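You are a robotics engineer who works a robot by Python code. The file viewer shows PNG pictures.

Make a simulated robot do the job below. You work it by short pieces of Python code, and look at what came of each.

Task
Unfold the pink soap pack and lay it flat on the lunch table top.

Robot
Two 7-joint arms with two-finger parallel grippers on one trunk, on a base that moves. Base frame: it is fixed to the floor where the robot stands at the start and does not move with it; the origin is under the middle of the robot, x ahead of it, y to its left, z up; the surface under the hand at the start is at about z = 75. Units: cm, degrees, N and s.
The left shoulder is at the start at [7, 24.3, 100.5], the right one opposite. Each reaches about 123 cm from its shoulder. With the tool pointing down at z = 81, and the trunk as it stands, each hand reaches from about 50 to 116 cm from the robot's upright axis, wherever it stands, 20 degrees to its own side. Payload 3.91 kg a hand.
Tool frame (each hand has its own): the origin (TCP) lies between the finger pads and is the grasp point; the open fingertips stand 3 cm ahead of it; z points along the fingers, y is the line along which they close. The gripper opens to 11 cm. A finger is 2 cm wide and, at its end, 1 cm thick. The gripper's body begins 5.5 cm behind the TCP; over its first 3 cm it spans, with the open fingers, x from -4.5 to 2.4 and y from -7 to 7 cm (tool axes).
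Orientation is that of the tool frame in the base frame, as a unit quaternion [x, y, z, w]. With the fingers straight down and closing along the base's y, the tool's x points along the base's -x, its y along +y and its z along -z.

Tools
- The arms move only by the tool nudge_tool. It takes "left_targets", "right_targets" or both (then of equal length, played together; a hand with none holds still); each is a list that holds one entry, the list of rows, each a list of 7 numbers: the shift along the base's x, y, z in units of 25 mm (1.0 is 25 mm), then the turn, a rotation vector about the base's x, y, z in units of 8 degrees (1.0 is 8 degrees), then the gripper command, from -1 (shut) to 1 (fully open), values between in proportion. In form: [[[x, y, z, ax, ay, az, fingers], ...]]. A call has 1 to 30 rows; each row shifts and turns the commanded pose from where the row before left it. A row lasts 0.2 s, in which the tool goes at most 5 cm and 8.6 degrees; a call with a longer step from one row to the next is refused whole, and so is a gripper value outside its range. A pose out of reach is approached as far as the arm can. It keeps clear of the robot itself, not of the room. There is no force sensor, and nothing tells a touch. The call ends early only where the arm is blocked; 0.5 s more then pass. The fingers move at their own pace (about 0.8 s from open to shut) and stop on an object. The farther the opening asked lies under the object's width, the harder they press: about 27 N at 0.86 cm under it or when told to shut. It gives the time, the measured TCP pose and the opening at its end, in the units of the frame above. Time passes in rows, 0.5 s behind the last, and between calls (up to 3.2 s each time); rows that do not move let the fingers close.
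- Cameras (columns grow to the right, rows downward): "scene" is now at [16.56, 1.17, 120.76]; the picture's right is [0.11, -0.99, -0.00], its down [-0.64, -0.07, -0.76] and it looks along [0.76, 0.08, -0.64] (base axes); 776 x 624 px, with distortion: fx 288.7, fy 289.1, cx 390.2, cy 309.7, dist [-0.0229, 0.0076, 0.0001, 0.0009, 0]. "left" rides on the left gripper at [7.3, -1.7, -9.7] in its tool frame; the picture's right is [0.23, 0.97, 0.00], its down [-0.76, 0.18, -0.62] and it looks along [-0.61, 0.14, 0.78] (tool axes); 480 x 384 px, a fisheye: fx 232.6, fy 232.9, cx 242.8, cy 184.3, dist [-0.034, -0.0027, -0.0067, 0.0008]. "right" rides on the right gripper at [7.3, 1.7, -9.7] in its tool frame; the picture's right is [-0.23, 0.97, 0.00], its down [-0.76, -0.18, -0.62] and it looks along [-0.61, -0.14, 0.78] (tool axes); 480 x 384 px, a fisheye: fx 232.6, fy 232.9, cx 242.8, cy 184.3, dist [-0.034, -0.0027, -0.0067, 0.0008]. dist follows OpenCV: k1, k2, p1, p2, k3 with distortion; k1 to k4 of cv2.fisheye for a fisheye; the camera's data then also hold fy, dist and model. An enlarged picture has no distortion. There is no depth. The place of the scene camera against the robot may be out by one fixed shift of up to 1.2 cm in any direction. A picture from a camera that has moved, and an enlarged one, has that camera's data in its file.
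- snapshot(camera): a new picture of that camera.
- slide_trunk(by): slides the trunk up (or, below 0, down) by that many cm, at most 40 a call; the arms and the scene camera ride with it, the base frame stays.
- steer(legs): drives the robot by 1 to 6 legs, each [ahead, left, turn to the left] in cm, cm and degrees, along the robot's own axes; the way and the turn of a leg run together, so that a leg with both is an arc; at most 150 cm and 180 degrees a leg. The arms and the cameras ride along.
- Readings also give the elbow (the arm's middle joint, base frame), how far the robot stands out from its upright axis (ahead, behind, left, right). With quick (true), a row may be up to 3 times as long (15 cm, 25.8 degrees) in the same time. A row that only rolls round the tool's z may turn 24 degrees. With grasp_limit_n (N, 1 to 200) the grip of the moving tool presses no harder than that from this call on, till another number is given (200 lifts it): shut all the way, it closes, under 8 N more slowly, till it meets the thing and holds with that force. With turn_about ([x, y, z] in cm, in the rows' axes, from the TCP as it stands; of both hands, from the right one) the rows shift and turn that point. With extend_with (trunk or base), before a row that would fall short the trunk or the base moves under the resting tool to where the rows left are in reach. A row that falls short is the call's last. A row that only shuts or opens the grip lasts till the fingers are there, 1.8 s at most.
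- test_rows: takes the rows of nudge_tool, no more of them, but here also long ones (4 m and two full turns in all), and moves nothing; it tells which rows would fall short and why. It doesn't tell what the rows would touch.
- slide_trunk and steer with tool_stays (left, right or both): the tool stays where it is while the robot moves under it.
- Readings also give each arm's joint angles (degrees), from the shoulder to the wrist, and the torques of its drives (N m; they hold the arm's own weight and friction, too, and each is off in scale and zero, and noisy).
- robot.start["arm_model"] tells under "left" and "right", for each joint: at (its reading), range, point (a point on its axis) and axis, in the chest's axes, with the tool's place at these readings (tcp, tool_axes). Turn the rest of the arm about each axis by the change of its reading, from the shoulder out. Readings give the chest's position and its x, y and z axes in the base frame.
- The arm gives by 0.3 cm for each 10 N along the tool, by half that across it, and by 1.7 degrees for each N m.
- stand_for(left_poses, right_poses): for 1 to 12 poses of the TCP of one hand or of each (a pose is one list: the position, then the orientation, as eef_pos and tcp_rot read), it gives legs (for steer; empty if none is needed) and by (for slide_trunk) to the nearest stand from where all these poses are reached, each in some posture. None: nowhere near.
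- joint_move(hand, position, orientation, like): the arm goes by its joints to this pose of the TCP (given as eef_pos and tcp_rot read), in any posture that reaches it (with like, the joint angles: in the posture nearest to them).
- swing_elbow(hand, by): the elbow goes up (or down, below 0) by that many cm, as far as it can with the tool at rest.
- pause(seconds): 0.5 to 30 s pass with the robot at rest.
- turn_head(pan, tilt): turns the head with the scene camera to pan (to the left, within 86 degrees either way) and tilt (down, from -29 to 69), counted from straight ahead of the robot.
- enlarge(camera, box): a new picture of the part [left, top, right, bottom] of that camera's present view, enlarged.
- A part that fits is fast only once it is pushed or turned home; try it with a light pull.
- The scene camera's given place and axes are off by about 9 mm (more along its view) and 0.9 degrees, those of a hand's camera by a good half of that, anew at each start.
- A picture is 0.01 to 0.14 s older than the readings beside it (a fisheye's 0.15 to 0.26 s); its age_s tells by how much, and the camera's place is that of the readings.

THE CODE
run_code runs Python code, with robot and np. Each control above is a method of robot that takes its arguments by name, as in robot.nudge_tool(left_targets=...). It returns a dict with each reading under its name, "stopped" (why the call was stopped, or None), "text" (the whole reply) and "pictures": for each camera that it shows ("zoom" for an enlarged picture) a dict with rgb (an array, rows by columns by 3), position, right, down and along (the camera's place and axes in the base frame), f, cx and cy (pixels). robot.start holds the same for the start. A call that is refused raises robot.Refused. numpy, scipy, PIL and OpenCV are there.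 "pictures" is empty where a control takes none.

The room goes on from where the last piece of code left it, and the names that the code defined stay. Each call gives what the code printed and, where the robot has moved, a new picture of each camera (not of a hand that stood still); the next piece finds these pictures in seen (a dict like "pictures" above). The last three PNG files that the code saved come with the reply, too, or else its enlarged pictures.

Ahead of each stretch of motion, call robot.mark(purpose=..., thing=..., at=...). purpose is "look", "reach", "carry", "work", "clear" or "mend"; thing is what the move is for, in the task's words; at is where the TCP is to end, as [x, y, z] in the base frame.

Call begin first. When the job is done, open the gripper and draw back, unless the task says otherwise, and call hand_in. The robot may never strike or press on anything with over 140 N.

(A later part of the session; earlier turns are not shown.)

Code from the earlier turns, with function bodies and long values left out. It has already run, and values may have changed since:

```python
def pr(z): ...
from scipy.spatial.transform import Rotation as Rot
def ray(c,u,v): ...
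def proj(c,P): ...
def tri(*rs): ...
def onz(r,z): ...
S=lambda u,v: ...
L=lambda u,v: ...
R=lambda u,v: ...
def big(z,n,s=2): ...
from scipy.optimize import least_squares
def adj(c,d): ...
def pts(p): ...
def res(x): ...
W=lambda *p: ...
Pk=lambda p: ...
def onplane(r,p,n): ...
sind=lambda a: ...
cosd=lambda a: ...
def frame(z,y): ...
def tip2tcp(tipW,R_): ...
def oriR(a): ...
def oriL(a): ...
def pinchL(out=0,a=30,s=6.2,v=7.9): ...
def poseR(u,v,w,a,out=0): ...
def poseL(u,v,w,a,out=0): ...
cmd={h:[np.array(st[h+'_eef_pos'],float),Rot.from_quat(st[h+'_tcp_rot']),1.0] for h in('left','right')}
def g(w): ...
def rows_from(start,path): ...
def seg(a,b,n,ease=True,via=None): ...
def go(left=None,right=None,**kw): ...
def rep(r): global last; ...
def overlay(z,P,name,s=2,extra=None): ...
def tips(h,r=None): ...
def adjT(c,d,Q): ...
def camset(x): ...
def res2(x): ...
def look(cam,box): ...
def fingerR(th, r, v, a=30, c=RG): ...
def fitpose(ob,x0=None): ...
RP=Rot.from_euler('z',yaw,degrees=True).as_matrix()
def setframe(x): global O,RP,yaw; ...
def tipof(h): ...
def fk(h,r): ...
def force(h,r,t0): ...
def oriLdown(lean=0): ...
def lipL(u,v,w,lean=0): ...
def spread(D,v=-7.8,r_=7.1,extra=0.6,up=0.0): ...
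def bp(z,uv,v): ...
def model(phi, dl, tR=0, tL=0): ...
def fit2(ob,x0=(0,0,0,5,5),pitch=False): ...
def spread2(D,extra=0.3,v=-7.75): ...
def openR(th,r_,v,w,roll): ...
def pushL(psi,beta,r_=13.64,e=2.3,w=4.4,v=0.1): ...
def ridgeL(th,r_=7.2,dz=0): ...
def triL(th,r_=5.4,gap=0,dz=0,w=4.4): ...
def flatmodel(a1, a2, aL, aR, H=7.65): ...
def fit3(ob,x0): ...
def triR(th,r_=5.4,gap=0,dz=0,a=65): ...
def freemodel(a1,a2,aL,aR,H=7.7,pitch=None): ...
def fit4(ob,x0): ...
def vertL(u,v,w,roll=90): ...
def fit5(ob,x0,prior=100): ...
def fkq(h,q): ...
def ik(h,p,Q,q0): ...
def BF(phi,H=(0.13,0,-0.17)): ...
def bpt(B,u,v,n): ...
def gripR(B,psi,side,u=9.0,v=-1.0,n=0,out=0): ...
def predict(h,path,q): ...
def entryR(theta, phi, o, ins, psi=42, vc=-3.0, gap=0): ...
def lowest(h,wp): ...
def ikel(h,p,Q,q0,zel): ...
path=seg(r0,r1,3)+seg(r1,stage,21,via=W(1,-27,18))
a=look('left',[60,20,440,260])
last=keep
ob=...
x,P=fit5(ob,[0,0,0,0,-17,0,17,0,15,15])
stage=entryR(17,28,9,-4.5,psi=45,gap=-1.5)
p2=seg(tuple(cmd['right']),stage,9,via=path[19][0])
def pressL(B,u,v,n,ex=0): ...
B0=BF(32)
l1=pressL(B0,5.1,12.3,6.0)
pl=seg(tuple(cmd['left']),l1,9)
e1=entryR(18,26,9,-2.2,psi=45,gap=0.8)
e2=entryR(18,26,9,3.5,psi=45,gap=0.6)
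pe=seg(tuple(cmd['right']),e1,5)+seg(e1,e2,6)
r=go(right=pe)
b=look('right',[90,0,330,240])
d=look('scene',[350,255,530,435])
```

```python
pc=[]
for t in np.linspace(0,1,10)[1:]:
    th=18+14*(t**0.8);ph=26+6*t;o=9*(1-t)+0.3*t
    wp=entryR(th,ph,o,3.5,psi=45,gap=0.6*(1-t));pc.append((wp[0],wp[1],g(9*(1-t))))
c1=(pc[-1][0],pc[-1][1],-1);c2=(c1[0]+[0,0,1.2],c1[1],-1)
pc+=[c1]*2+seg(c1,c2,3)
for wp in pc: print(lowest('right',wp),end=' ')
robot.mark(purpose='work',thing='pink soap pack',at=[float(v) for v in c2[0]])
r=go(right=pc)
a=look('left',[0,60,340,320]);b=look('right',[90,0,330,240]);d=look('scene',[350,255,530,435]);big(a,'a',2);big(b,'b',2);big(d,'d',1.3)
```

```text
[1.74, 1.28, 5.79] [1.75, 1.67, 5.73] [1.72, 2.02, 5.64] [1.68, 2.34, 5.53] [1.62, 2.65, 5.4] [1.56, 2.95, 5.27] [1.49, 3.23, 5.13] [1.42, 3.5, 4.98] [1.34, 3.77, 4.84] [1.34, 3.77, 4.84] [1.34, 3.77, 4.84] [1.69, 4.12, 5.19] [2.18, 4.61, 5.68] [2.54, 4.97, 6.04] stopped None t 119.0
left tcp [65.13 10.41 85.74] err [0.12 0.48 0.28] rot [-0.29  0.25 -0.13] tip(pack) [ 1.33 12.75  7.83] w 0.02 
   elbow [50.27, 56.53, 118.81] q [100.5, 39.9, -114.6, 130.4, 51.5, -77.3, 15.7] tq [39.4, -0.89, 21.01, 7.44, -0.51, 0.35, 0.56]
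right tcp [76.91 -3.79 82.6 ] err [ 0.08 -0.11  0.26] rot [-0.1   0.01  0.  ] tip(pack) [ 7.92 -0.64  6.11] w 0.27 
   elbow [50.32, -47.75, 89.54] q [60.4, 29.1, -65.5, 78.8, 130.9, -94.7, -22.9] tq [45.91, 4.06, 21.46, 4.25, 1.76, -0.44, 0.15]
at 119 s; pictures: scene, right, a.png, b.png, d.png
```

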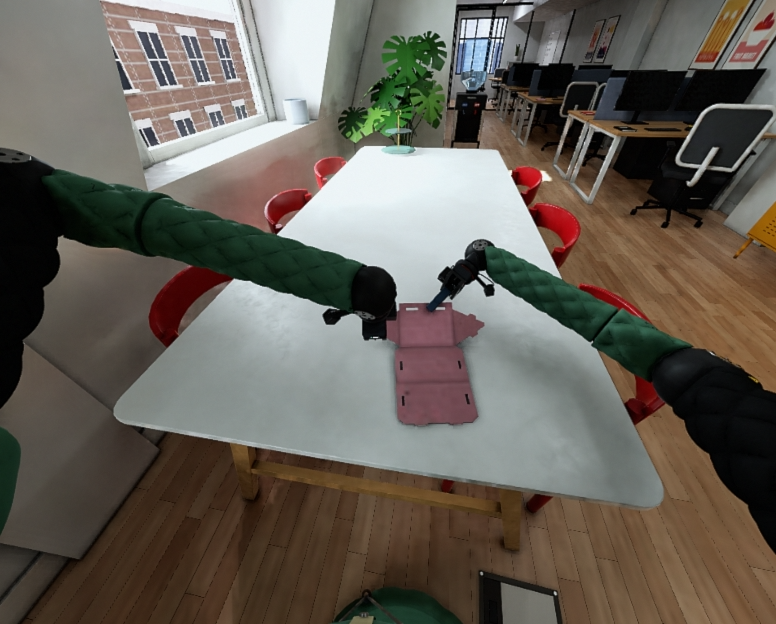

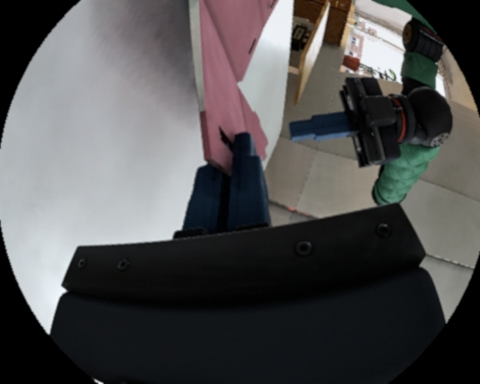

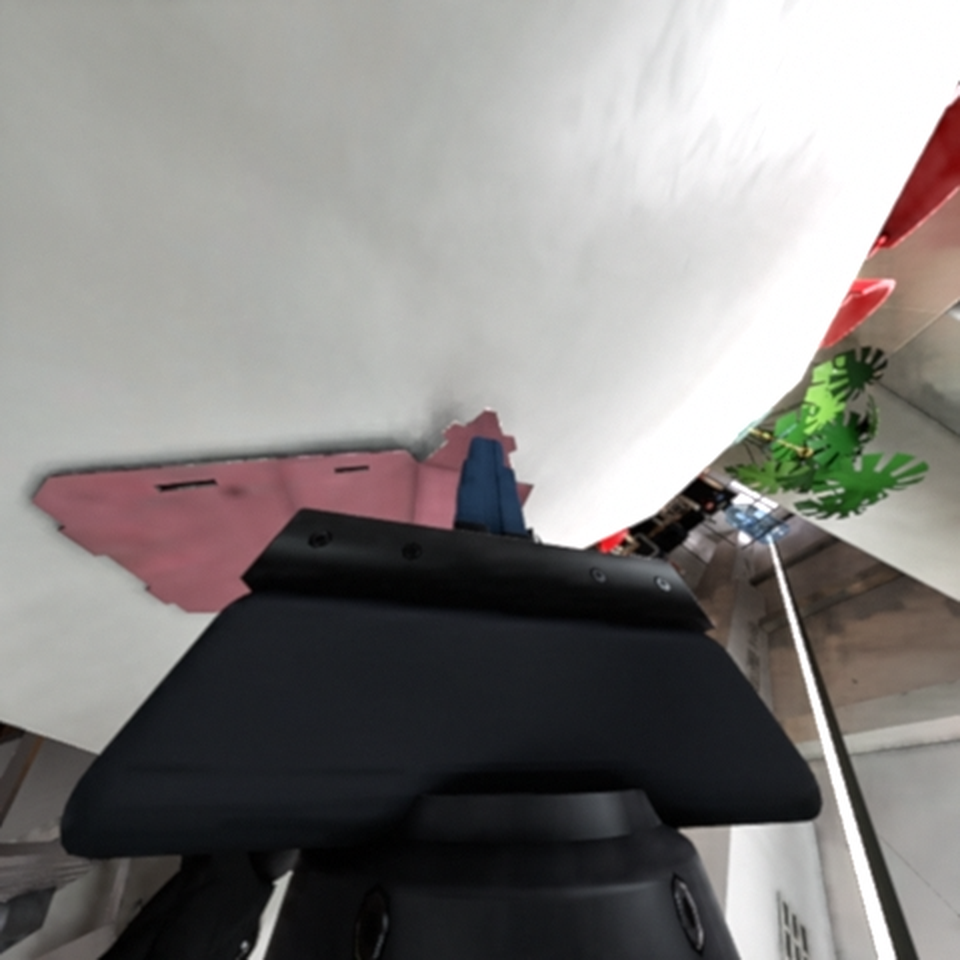

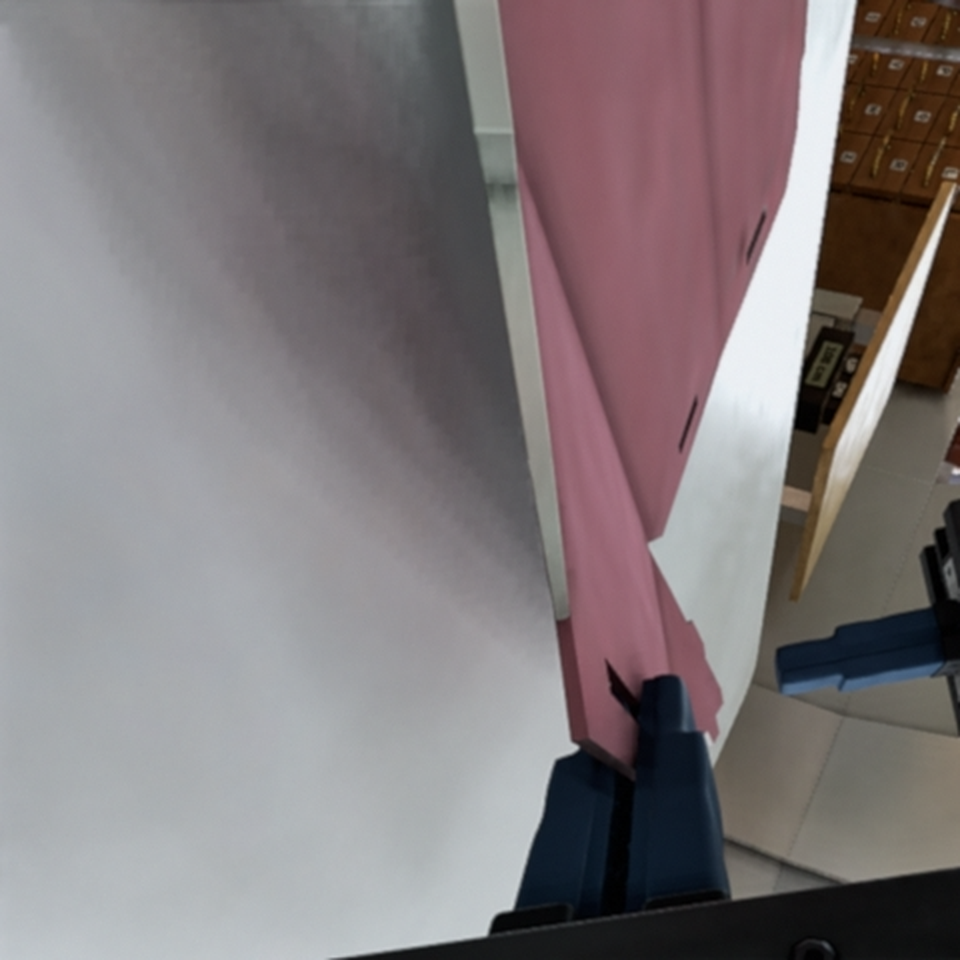

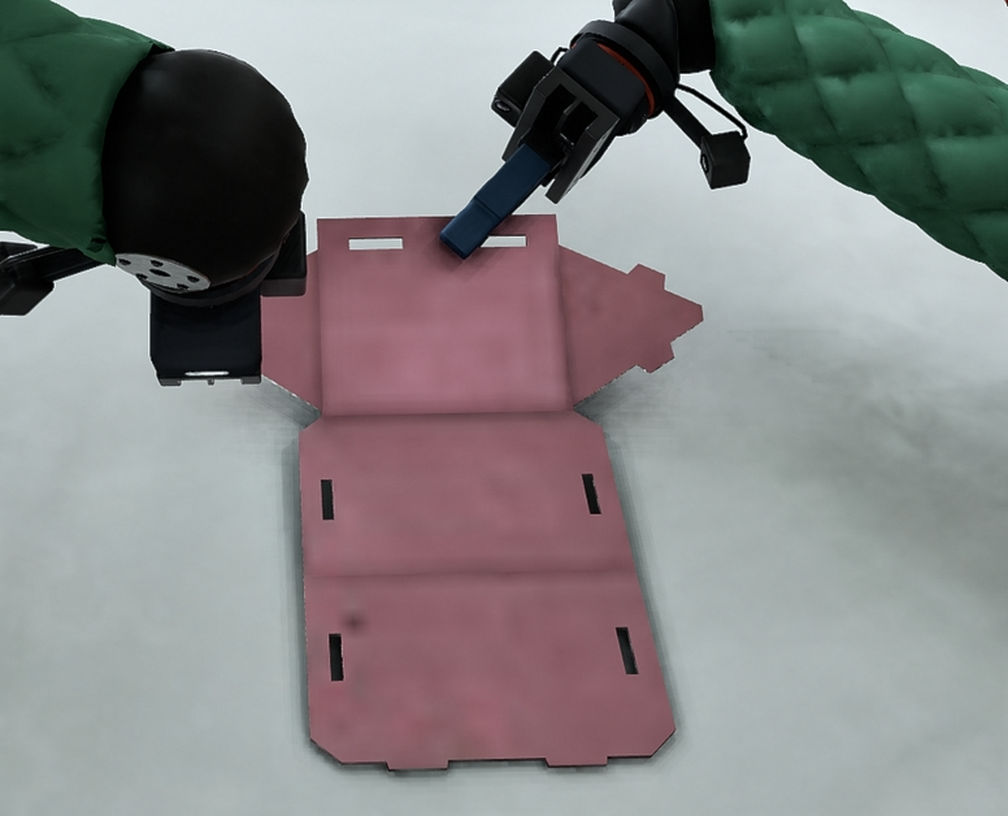

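```python
def clampB(off,r=None):
    # base frame (mid-plane, origin on the foot crease) in pack coordinates, from the right tool's reading
    r=r or last;p=Pk(r['right_eef_pos']);Q=Rot.from_matrix(RP.T)*Rot.from_quat(r['right_tcp_rot'])
    z=Q.apply([0,0,1]);n=Q.apply([0,1,0]);x=Q.apply([1,0,0]);psi=45+off[2]
    uu=-cosd(psi)*z-sind(psi)*x;vv=np.cross(n,uu);Rb=Rot.from_matrix(np.stack([uu,vv,n],1))
    tip=p+3*z
    return Rb,tip-Rb.apply([9.245+off[0]-0.13,-0.525+off[1],0])
def sheetpts(B,ang,tilt=(0,0,0)):
    P=flatmodel(*ang,7.7)
    for s_,nm,a_ in((1,'L',ang[2]),(-1,'R',ang[3])): P['rt'+nm]=np.array([9.7,s_*7.05,0])
    T=Rot.from_rotvec(np.radians([tilt[0],tilt[1],0]));c=np.array([10.4,-1.7,0])
    return {k:bpt(B,*(T.apply(p+[0,0,0.15]-c)+c+[0,0,tilt[2]])) for k,p in P.items()}
def fit6(ob,off0,ang0,wt=3,woff=0.01):
    x0=np.r_[off0,ang0,0,0,0]
    def rr(x):
        P=sheetpts(clampB(x[:3]),x[3:7],x[7:10]);r=[]
        for c,s_,n,u,v in ob: r+=list(((proj(c,W(P[n]))[0]+.5)*s_-.5-[u,v])/4)
        return np.r_[r,(x-x0)*np.array([woff]*3+[0.01]*4+[wt,wt,wt*4])]
    f=least_squares(rr,x0,loss='soft_l1');print('res',np.round(f.fun[:-10]*4));print('off',f.x[:3],'foot,ridge,L,R',f.x[3:7],'tilt',f.x[7:]);return f.x
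ob=[(d,1.3,'FL',317,219),(d,1.3,'FR',556,214),(d,1.3,'cTL',300,431),(d,1.3,'cTR',604,428),(d,1.3,'apR',703,312),(d,1.3,'bTL',310,738),(d,1.3,'bTR',676,730),(d,1.3,'bBL',337,762),(d,1.3,'bBR',654,756),
(b,2,'FR',583,735),(b,2,'cBL',648,541),(b,2,'cTL',663,537),(b,2,'apL',722,703),(b,2,'bTL',785,195),(b,2,'rtR',568,617),
(a,2,'apL',489,410),(a,2,'cTL',408,452),(a,2,'FL',532,485),(a,2,'bTL',50,478),(a,2,'bBL',32,500)]
x=fit6(ob,[0,0,0],[25,0,14,14]);OFF=x[:3].copy()
B=clampB(OFF);print(B[0].as_rotvec(degrees=True),B[1])
P=sheetpts(B,x[3:7])
for k,p in P.items(): print(k,p)
print('R cam in base frame',B[0].inv().apply(Pk(b['position'])-B[1]),' L tip',B[0].inv().apply(tipof('left')-B[1]))
```

```text
res [ -2.   2.   0.   3.  -2.   4.  -2.   1.   2.  -0.  -2.  -1.  -0.  -1.   1.  -1.  -2.  -2.   4.  -0.   1.   4.   1.  -1.   0.  -7.   3.  -2.   1. -12.   6.  -4.   2.
  -1.   5.  -2.   7.   0.   9.   1.]
off [ 0.37 -0.36 -0.06] foot,ridge,L,R [29.17 -1.13 14.43 20.7 ] tilt [ 0.25  0.25 -0.28]
[ -0.08 -31.98  -0.03] [-0.12  0.25  1.09]
FL [9.63 7.3  7.35]
cBL [-0.14  7.3   1.23]
cTL [-1.38  8.63  1.16]
ridgeL [-10.04   8.63   0.74]
bTL [-18.62   8.64   0.15]
bBL [-19.77   7.31   0.07]
apL [ 3.02 14.62  5.46]
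FR [ 9.62 -6.8   7.36]
cBR [-0.15 -6.8   1.24]
cTR [-1.4  -8.13  1.18]
ridgeR [-10.06  -8.13   0.76]
bTR [-18.64  -8.12   0.17]
bBR [-19.78  -6.79   0.09]
apR [  2.57 -13.86   6.17]
rtL [7.92 7.3  6.28]
rtR [ 7.91 -6.8   6.29]
R cam in base frame [ 13.69 -14.62   1.86]  L tip [ 4.8  12.5   4.97]
at 119 s; pictures: none, as the robot has not moved
```

```python
def errof(h): return np.array(last[h+'_eef_pos'])-cmd[h][0]
def goalL(B,u,v,n,ex=0,k=1):
    wp=pressL(B,u,v,n,ex);return (wp[0]-k*errof('left'),wp[1],-1)
def inB(B,p): return B[0].inv().apply(np.array(p)-B[1])+[0.13,0,0]
l2=goalL(B,5.1,12.4,-1.05)
robot.mark(purpose='work',thing='pink soap pack',at=[float(v) for v in l2[0]])
r=go(left=seg(tuple(cmd['left']),l2,8))
B=clampB(OFF);print('L tip',inB(B,tipof('left')))
b0=b;b=look('right',[200,70,300,190]);big(b,'b',2);d=look('scene',[350,255,530,435]);big(d,'d',1.3)
for aL in (-18,-14,-10):
    P=sheetpts(B,[29,0,aL,14]);print(aL,{k:np.round((proj(b,W(P[k]))[0]+.5)*2-.5) for k in('apL','cBL','cTL','FR','rtR')})
```

```text
stopped None t 121.6
left tcp [68.29 10.48 80.61] err [-0.03  0.26  0.17] rot [-0.22  0.24 -0.09] tip(pack) [ 4.47 12.43  2.7 ] w 0.02 
   elbow [51.42, 55.42, 116.38] q [96.6, 38.6, -116.4, 125.1, 47.4, -73.9, 14.9] tq [40.54, -1.64, 19.45, 8.84, -0.68, 0.38, 0.64]
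right tcp [76.92 -3.79 82.63] err [ 0.09 -0.11  0.29] rot [-0.08 -0.06  0.08] tip(pack) [ 7.93 -0.65  6.14] w 0.27 
   elbow [50.44, -47.75, 89.69] q [60.3, 29.1, -65.6, 78.8, 130.7, -94.7, -22.9] tq [46.47, 3.19, 20.4, 4.44, 1.72, -0.45, 0.13]
L tip [ 4.87 12.2  -1.08]
-18 {'apL': array([378., 647.]), 'cBL': array([393., 142.]), 'cTL': array([437., 115.]), 'FR': array([255., 715.]), 'rtR': array([196., 320.])}
-14 {'apL': array([407., 644.]), 'cBL': array([393., 142.]), 'cTL': array([437., 115.]), 'FR': array([255., 715.]), 'rtR': array([196., 320.])}
-10 {'apL': array([437., 639.]), 'cBL': array([393., 142.]), 'cTL': array([437., 115.]), 'FR': array([255., 715.]), 'rtR': array([196., 320.])}
at 122 s; pictures: scene, left, b.png, d.png
```

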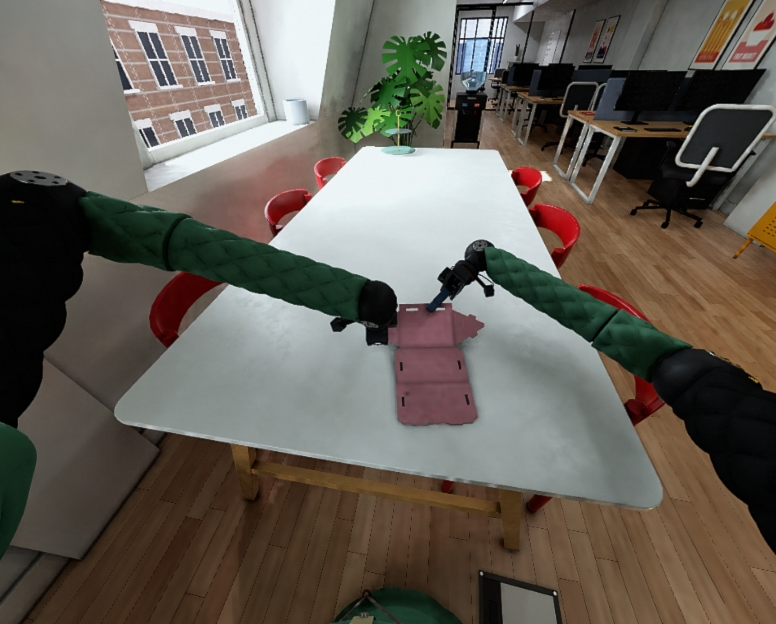

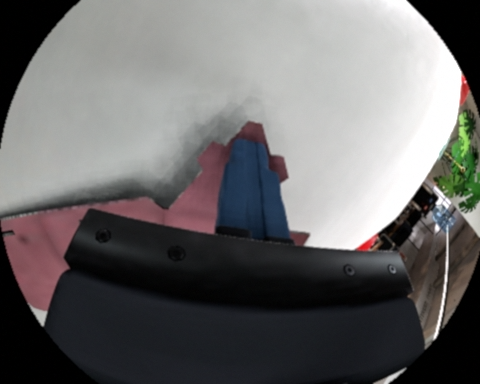

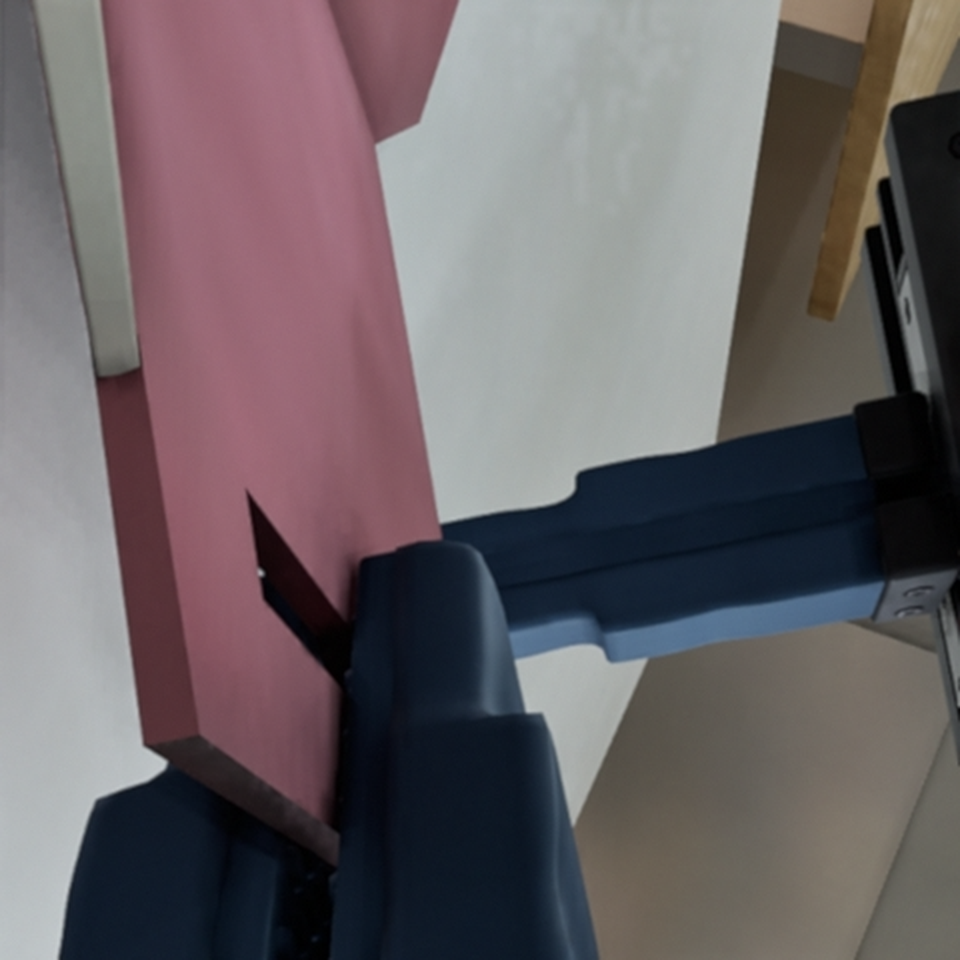

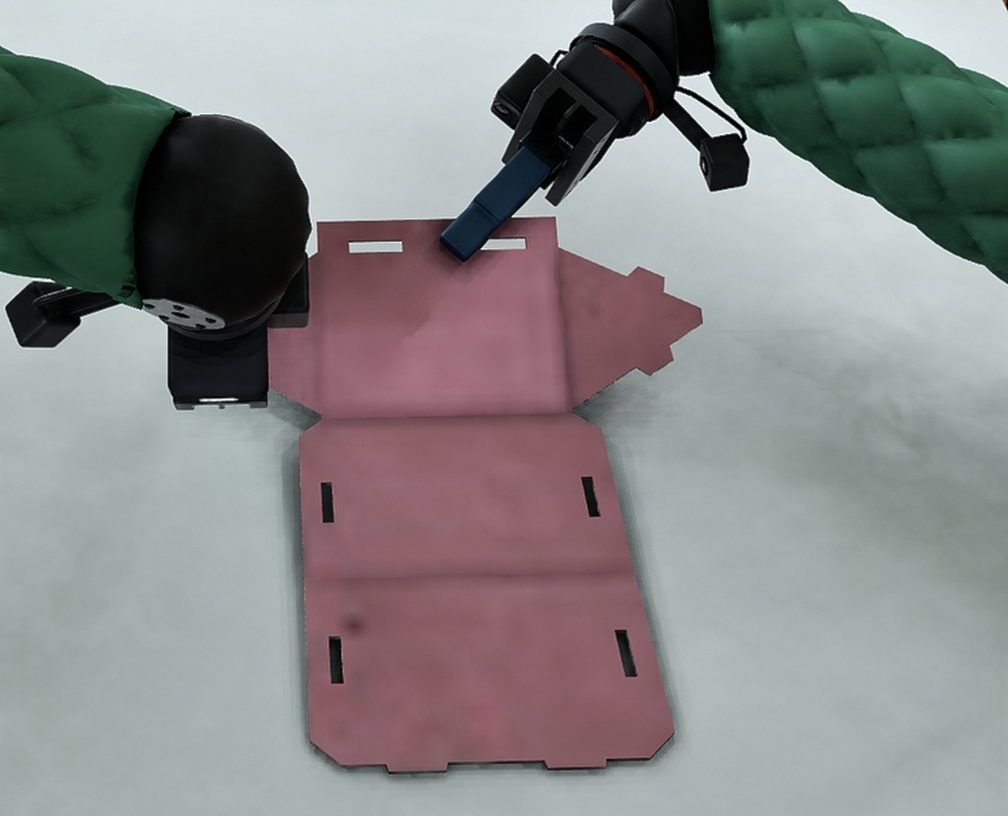

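```python
def xfer(c0,s0,px,c1,s1):
    o,dr=ray(c0,(px[0]+.5)/s0-.5,(px[1]+.5)/s0-.5);return (proj(c1,np.array(c1['position'])+20*dr)[0]+.5)*s1-.5
for nm,px in (('cBL',(648,541)),('cTL',(663,537)),('FR',(583,735)),('rtR',(568,617)),('edge@finger',(668,675))): print(nm,xfer(b0,2,px,b,2))
print(b['f']*2,b['position'],b0['position'])
def nOf(c,s_,px,uv,B):
    # height n above the base's mid-plane at which the pixel's ray passes the in-plane distance of point uv
    o,dr=ray(c,(px[0]+.5)/s_-.5,(px[1]+.5)/s_-.5);o=inB(B,Pk(o));dr=B[0].inv().apply(RP.T@dr)
    t=np.linalg.norm(np.array(uv)-o[:2])/np.linalg.norm(dr[:2]);return o+t*dr
print('before cBL',nOf(b0,2,(648,541),(0.13,7.05),B),'FR',nOf(b0,2,(583,735),(11.72,-7.05),B),'apL',nOf(b0,2,(722,703),(5.1,14.4),B),'edge',nOf(b0,2,(668,675),(5,7.05),B))
print('now cBL',nOf(b,2,(375,143),(0.13,7.05),B),'FR',nOf(b,2,(199,735),(11.72,-7.05),B),'edge',nOf(b,2,(441,535),(5,7.05),B))
print('L step now',nOf(b,2,(610,660),(5.9,11.2),B),nOf(b,2,(578,472),(4,11.2),B))
print('L step/tip before',nOf(b0,2,(842,690),(5.9,11.5),B),nOf(b0,2,(781,692),(5.8,11.5),B))
```

```text
cBL [376.06 132.3 ]
cTL [421.67 120.12]
FR [178.65 722.45]
rtR [132.87 363.62]
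edge@finger [436.96 539.96]
1657.6 [ 79.07 -15.22  85.3 ] [ 79.09 -15.22  85.29]
before cBL [ 0.03  6.99 -0.09] FR [11.69 -7.06 -0.24] apL [ 5.47 14.51  1.76] edge [ 5.86  7.38 -0.22]
now cBL [ 0.13  7.05 -0.12] FR [11.76 -7.04 -0.14] edge [ 5.81  7.36 -0.14]
L step now [ 6.92 11.49  1.83] [ 3.88 11.15  1.85]
L step/tip before [ 6.79 11.75  7.45] [ 6.33 11.66  4.64]
at 122 s; pictures: none, as the robot has not moved
```

```python
z=robot.enlarge(camera='right',box=[200,70,300,190]);print(z['text'][:400]);print({k:v for k,v in z['pictures']['zoom'].items() if k!='rgb'})
b=look('right',[200,70,300,190]);big(b,'b',2)
a=look('left',[170,90,320,240]);big(a,'a',2)
```

```text
3.56 times; it has an f, cx and cy of its own
{'position': array([ 78.93, -15.62,  85.04]), 'right': array([-0.4 ,  0.11,  0.91]), 'down': array([0.91, 0.21, 0.37]), 'along': array([-0.15,  0.97, -0.19]), 'f': 828.8, 'cx': 210.0, 'cy': 459.3, 'age_s': 0.193}
at 122 s; pictures: b.png, a.png
```

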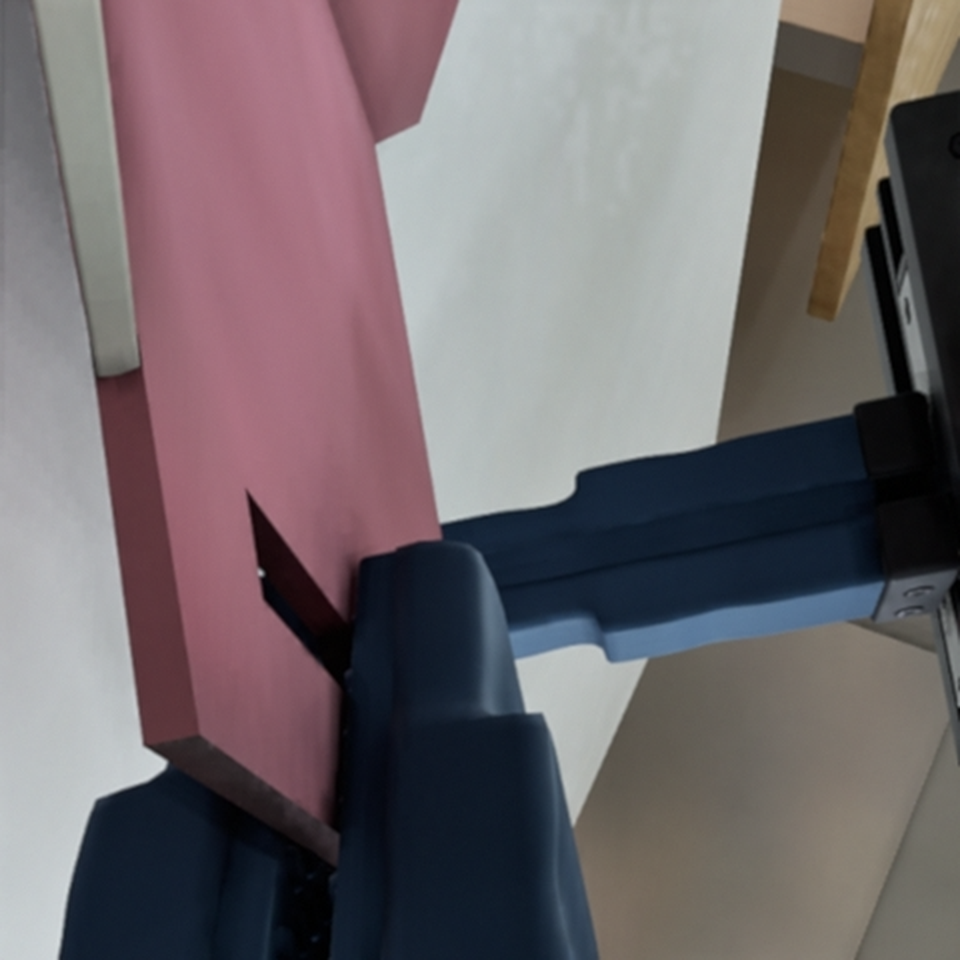

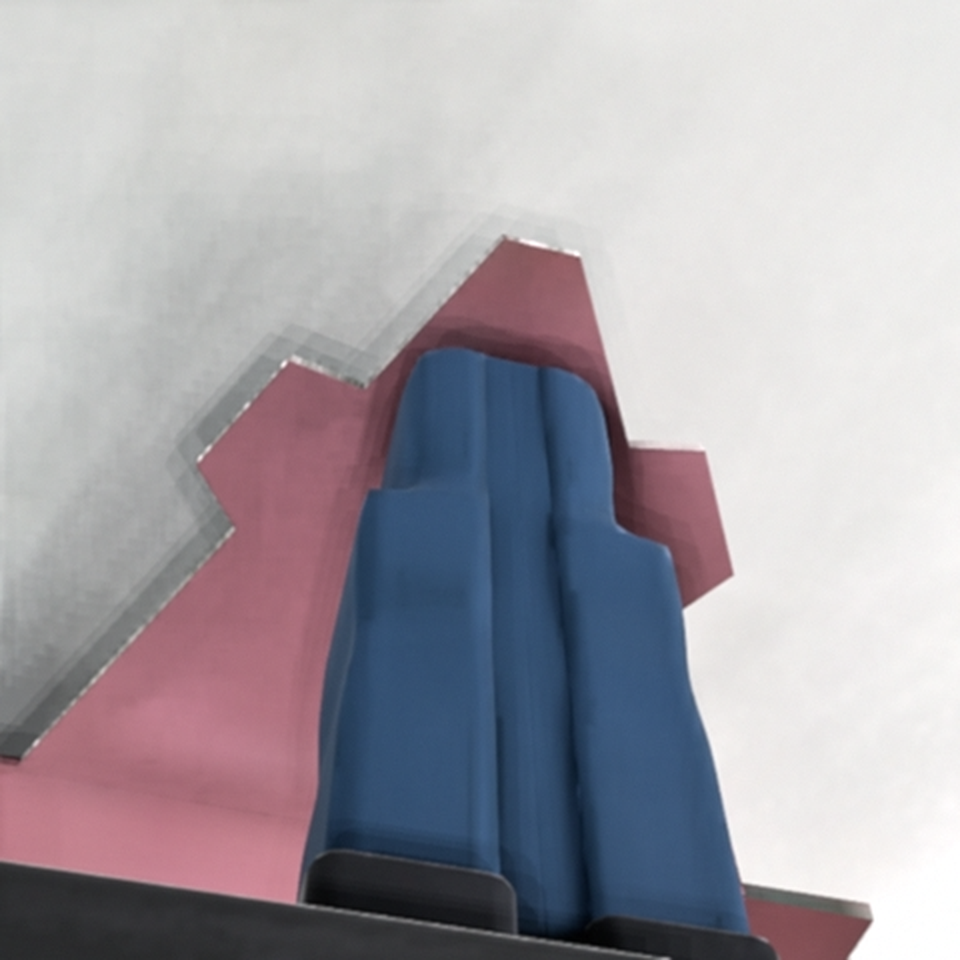

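```python
u1=goalL(B,4.8,12.0,3.2);u2=goalL(B,4.9,-12.4,3.6);u3=goalL(B,5.15,-12.4,-0.8)
p=seg(tuple(cmd['left']),u1,3,ease=False)+seg(u1,u2,8,via=goalL(B,3.5,0,7.5)[0])+seg(u2,u3,6)+[u3]*2
print(robot.test_rows(left_targets=[rows_from(cmd['left'],p)])['text'])
for wp,(q,e,el,wr) in list(zip(p,predict('left',p,np.array(last['left_joint angles']))))[::4]: print(np.round(q),np.round(el),np.round(wr))
```

```text
every row is in reach
[  97.   38. -116.  125.   48.  -74.   15.] [ 52.  55. 116.] [58.  9. 98.]
[  98.   33. -113.  126.   52.  -79.   19.] [ 54.  51. 118.] [ 56.   4. 101.]
[  96.   17. -109.  115.   57.  -82.   22.] [ 60.  37. 117.] [ 57. -11. 101.]
[  94.   12. -109.  108.   57.  -81.   21.] [ 61.  32. 115.] [ 60. -16.  99.]
[  93.   11. -110.  105.   55.  -79.   20.] [ 61.  32. 114.] [ 61. -15.  97.]
at 122 s; pictures: scene
```

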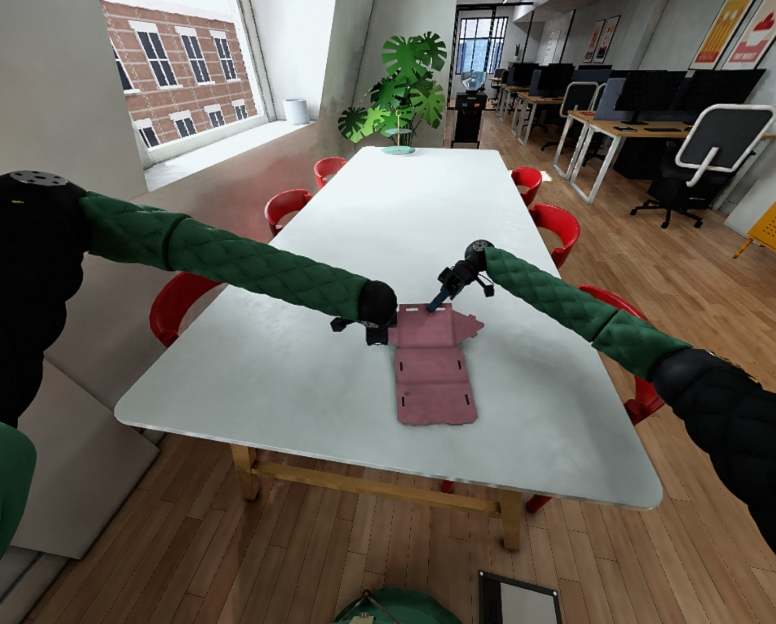

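```python
robot.mark(purpose='work',thing='pink soap pack',at=[float(v) for v in u3[0]])
r=go(left=p)
B=clampB(OFF);print('L tip',inB(B,tipof('left')))
b=look('right',[200,70,300,190]);big(b,'b',2);b2=look('right',[60,0,300,190]);big(b2,'b2',2)
a=look('left',[120,40,370,260]);big(a,'a',2)
for aL in (-4,0,4):
    P=sheetpts(B,[29,0,aL,14],(0,0,-0.28));print(aL,{k:np.round((proj(b,W(P[k]))[0]+.5)*2-.5) for k in('apL','cBL','FR')})
```

```text
stopped None t 126.1
left tcp [ 71.31 -13.97  81.11] err [-0.08  0.23  0.28] rot [-0.15  0.23 -0.14] tip(pack) [  4.51 -12.2    3.2 ] w 0.02 
   elbow [60.8, 32.59, 114.41] q [93.0, 12.3, -109.5, 107.1, 55.0, -79.8, 20.0] tq [46.44, 1.64, 22.38, 7.32, -0.88, 0.31, 0.6]
right tcp [76.92 -3.93 82.61] err [ 0.09 -0.25  0.27] rot [ 0.17 -0.05  0.11] tip(pack) [ 7.91 -0.78  6.13] w 0.27 
   elbow [50.44, -47.75, 89.69] q [60.2, 29.1, -65.6, 78.8, 130.7, -94.6, -23.0] tq [45.64, 5.18, 21.3, 4.55, 1.65, -0.52, 0.02]
L tip [  5.19 -12.31  -0.63]
-4 {'apL': array([464., 634.]), 'cBL': array([373., 145.]), 'FR': array([195., 720.])}
0 {'apL': array([493., 628.]), 'cBL': array([373., 145.]), 'FR': array([195., 720.])}
4 {'apL': array([522., 622.]), 'cBL': array([373., 145.]), 'FR': array([195., 720.])}
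at 126 s; pictures: scene, left, b.png, b2.png, a.png
```

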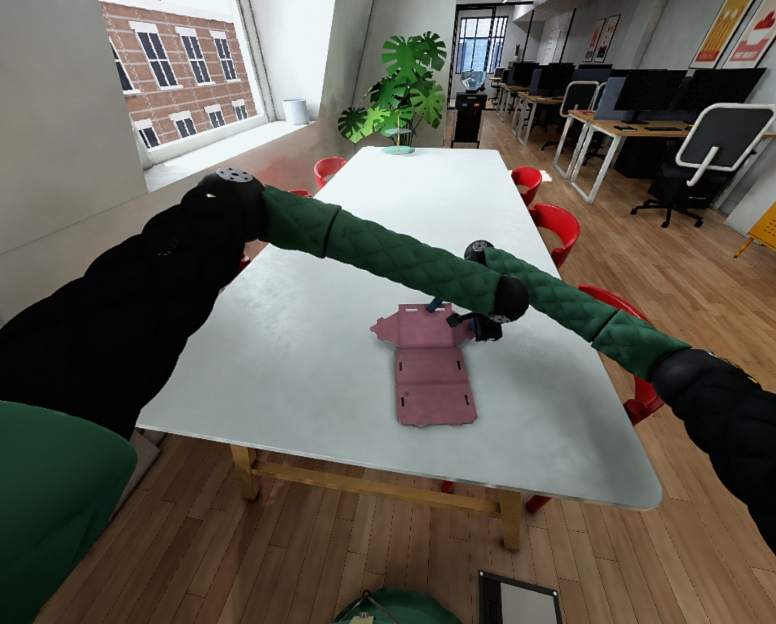

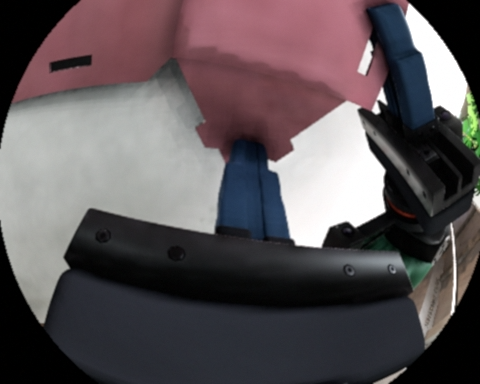

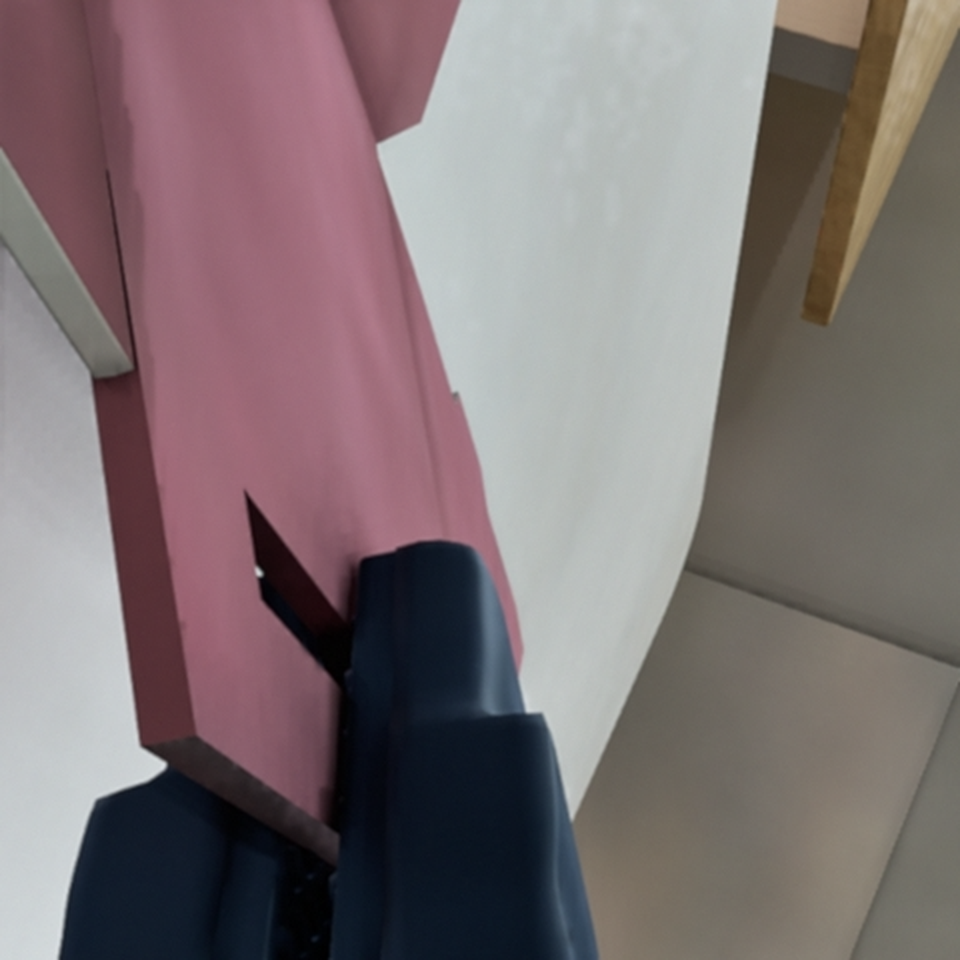

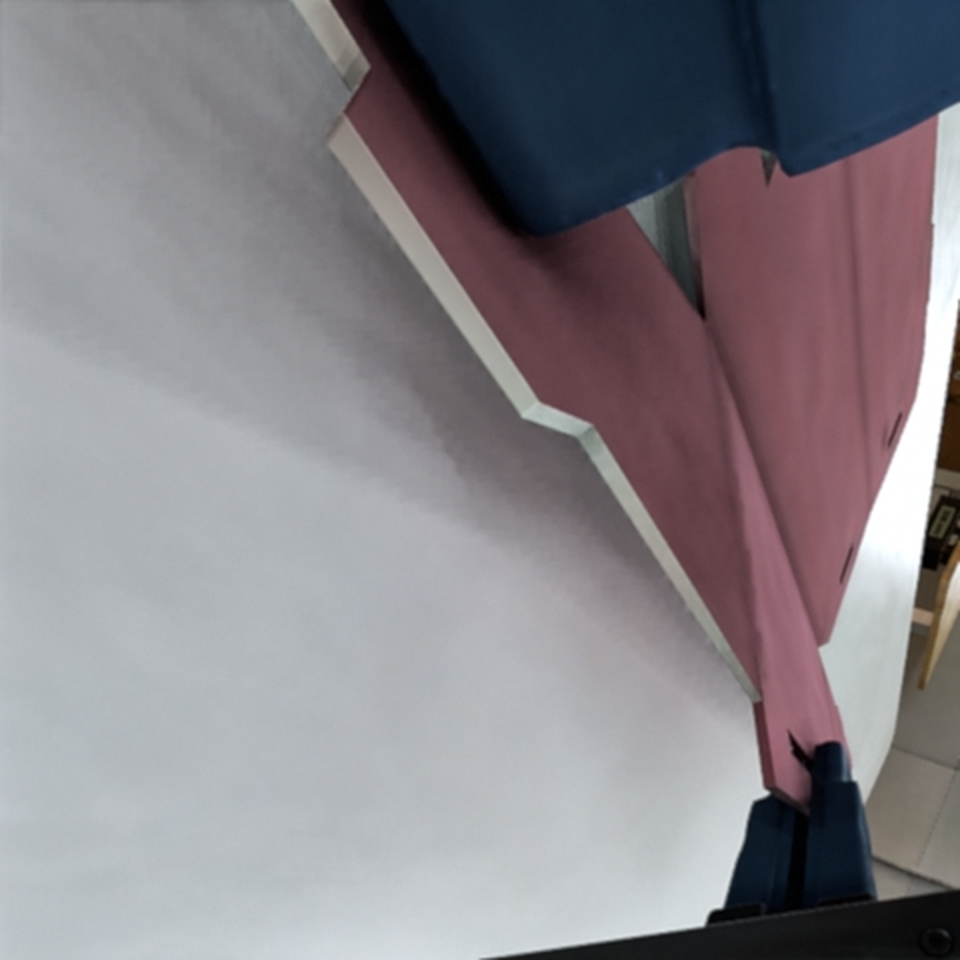

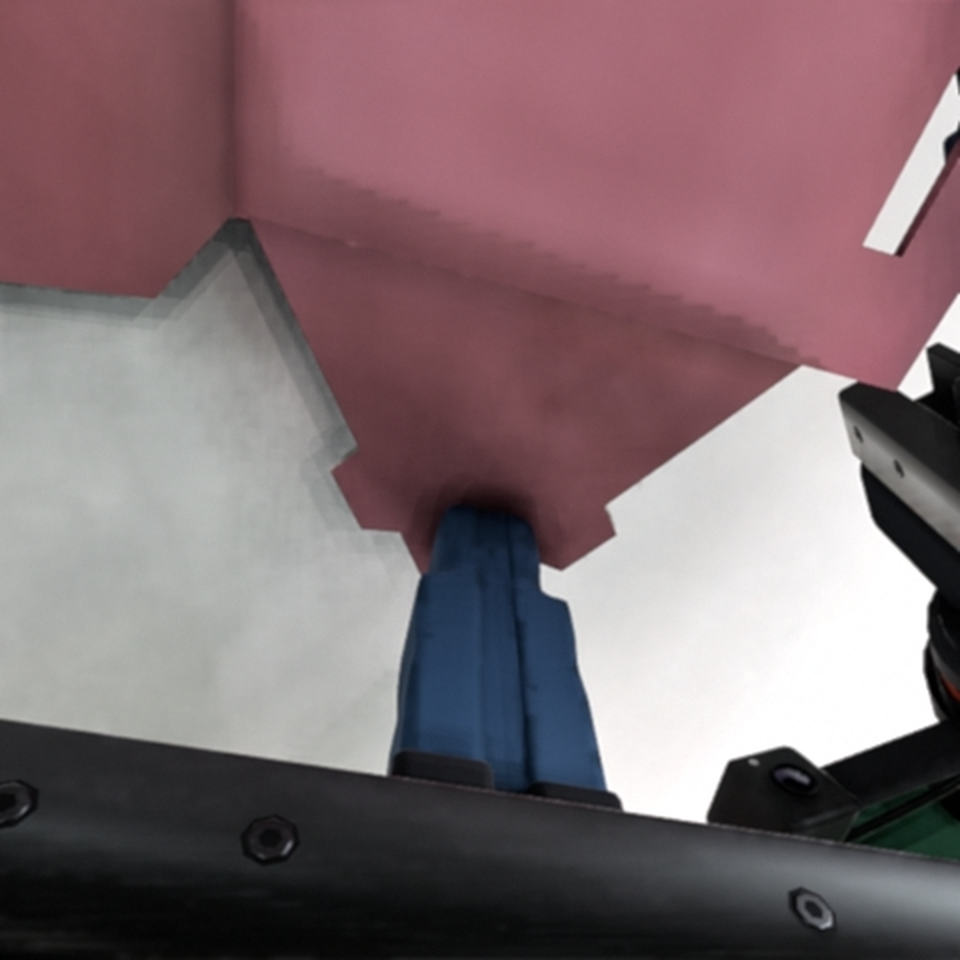

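```python
print('apL now',nOf(b,2,(520,650),(5.1,14.6),B),'edge',nOf(b,2,(443,535),(5,7.05),B))
def bray(c,s_,px,B):
    o,dr=ray(c,(px[0]+.5)/s_-.5,(px[1]+.5)/s_-.5);return inB(B,Pk(o)),B[0].inv().apply(RP.T@dr)
def triang(c,s_,pxroot,px,B):
    o,d0=bray(c,s_,pxroot,B);o,d1=bray(c,s_,px,B);N=np.cross(d0,d1)
    from scipy.optimize import brentq
    return brentq(lambda a_:N@np.array([-4.1,-7.6*cosd(a_),7.6*sind(a_)]),-40,40)
print('R under load',triang(b2,2,(760,698),(594,428),B),triang(b2,2,(760,698),(370,67),B))
print('R before',triang(b0,2,(568,617),(498,0),B))
```

```text
apL now [ 5.58 14.74  0.28] edge [ 5.84  7.37 -0.1 ]
R under load -9.08824761615233 -9.245708217937748
R before 17.163937798896157
at 126 s; pictures: none, as the robot has not moved
```

```python
def holdR(Bt,off=None):
    # right-hand pose that puts the pinched base at Bt
    Bn=clampB(OFF if off is None else off);dR=Bt[0]*Bn[0].inv();Rp=Rot.from_matrix(RP)
    p=Pk(last['right_eef_pos']);p=Bt[1]+dR.apply(p-Bn[1])
    return (W(p)-errof('right'),Rp*dR*Rp.inv()*cmd['right'][1],cmd['right'][2])
def frontL(B,a1,s_=7.3,gap=0,lean=None,v=0):
    Bf=(B[0]*Rot.from_rotvec([0,np.radians(a1),0]),B[1])
    wp=pressL(Bf,0.13-s_,v,0.15+gap,0 if lean is None else lean);return (wp[0]-errof('left'),wp[1],-1)
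B1=BF(18,(0.0,0.2,13.2));h1=holdR(B1)
u4=goalL(B,5.15,-12.35,-1.2);u5=goalL(B,4.5,-12.0,3.0)
f0=frontL(B1,12,gap=4.5,lean=26)
pl=seg(tuple(cmd['left']),u4,3)+[u4]+seg(u4,u5,3,ease=False)+seg(u5,f0,12,via=W(-5,-11,12))
prr=[tuple(cmd['right'])]*9+seg(tuple(cmd['right']),h1,10)
pl+=[pl[-1]]*2;prr+=[prr[-1]]*2
for wl,wr in zip(pl,prr):
    rr_=dict(right_eef_pos=wr[0]+errof('right'),right_tcp_rot=wr[1].as_quat());Bi=clampB(OFF,rr_)
    print(np.round(inB(Bi,Pk(wl[0]+errof('left')+3*wl[1].apply([0,0,1]))),1),np.round(Bi[1],1),lowest('right',wr))
print(robot.test_rows(left_targets=[rows_from(cmd['left'],pl)],right_targets=[rows_from(cmd['right'],prr)])['text'])
print(predict('right',prr,np.array(last['right_joint angles']))[-1]);print(predict('left',pl,np.array(last['left_joint angles']))[-1])
```

```text
[  5.2 -12.3  -0.8] [-0.1  0.1  1.1] [2.54, 4.97, 6.04]
[  5.2 -12.3  -1.1] [-0.1  0.1  1.1] [2.54, 4.97, 6.04]
[  5.2 -12.3  -1.2] [-0.1  0.1  1.1] [2.54, 4.97, 6.04]
[  5.2 -12.3  -1.2] [-0.1  0.1  1.1] [2.54, 4.97, 6.04]
[  4.9 -12.2   0.2] [-0.1  0.1  1.1] [2.54, 4.97, 6.04]
[  4.7 -12.1   1.6] [-0.1  0.1  1.1] [2.54, 4.97, 6.04]
[  4.5 -12.    3. ] [-0.1  0.1  1.1] [2.54, 4.97, 6.04]
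[  4.2 -11.9   3.6] [-0.1  0.1  1.1] [2.54, 4.97, 6.04]
[  3.9 -11.6   4.5] [-0.1  0.1  1.1] [2.54, 4.97, 6.04]
[  3.1 -11.1   4.9] [-0.1  0.1  1.9] [3.06, 5.61, 6.66]
[  2.1 -10.5   5.3] [-0.1  0.1  2.9] [3.79, 6.49, 7.51]
[ 0.9 -9.6  5.6] [-0.2  0.1  4.2] [4.66, 7.55, 8.55]
[-0.3 -8.5  5.8] [-0.2  0.1  5.6] [5.64, 8.73, 9.69]
[-1.5 -7.1  5.9] [-0.1  0.2  7.1] [6.67, 9.98, 10.9]
[-2.7 -5.6  6. ] [-0.1  0.2  8.6] [7.71, 11.23, 12.11]
[-3.8 -4.   6. ] [-0.1  0.2 10.1] [8.7, 12.42, 13.27]
[-4.7 -2.5  6. ] [-0.1  0.2 11.3] [9.6, 13.49, 14.3]
[-5.5 -1.1  6. ] [-0.   0.2 12.4] [10.34, 14.38, 15.16]
[-6.1 -0.   6.1] [-0.   0.2 13.2] [10.89, 15.02, 15.79]
[-6.1 -0.   6.1] [-0.   0.2 13.2] [10.89, 15.02, 15.79]
[-6.1 -0.   6.1] [-0.   0.2 13.2] [10.89, 15.02, 15.79]
every row is in reach
(array([  64.37,   26.74,  -64.58,   74.68,  142.44, -100.11,   -8.96]), np.float64(2.406518343966573e-13), array([ 52.9 , -45.7 ,  92.57]), array([ 92.45, -15.2 ,  96.06]))
(array([ 102.37,   24.29, -104.05,  131.54,   63.29,  -89.4 ,   26.4 ]), np.float64(3.627231353450019e-13), array([ 57.14,  43.04, 122.84]), array([ 47.72,  -4.62, 110.8 ]))
at 126 s; pictures: scene
```

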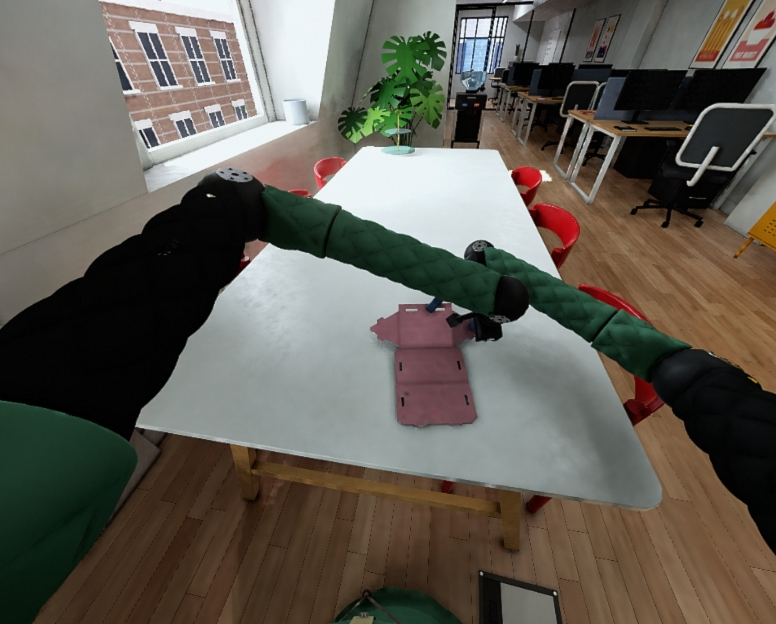

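```python
robot.mark(purpose='work',thing='pink soap pack',at=[float(v) for v in f0[0]])
r=go(left=pl,right=prr)
B=clampB(OFF);print('B',B[0].as_rotvec(degrees=True),B[1],'L tip',inB(B,tipof('left')))
b2=look('right',[120,0,330,190]);big(b2,'b2',2)
a=look('left',[40,20,440,260]);big(a,'a',2);d=look('scene',[330,220,550,440]);big(d,'d',1.3)
```

```text
stopped None t 130.7
left tcp [57.77 -3.31 95.06] err [0.06 0.08 0.37] rot [-0.21  0.17 -0.11] tip(pack) [-7.64  0.03 17.15] w 0.02 
   elbow [56.43, 43.32, 123.65] q [103.4, 24.5, -103.5, 132.5, 64.3, -89.6, 26.7] tq [41.64, -0.7, 20.81, 6.53, -0.59, 0.17, 0.69]
right tcp [78.21 -3.75 92.23] err [ 0.07 -0.32  0.35] rot [0.08 0.01 0.17] tip(pack) [ 8.99 -0.76 16.21] w 0.27 
   elbow [52.02, -46.16, 92.79] q [64.4, 27.4, -63.6, 76.4, 142.4, -99.8, -8.0] tq [48.32, 3.53, 20.72, 4.19, 1.55, -0.3, 0.14]
B [ -0.09 -17.93   0.11] [-0.03  0.1  13.29] L tip [-5.92 -0.07  6.01]
at 131 s; pictures: scene, right, left, b2.png, a.png, d.png
```

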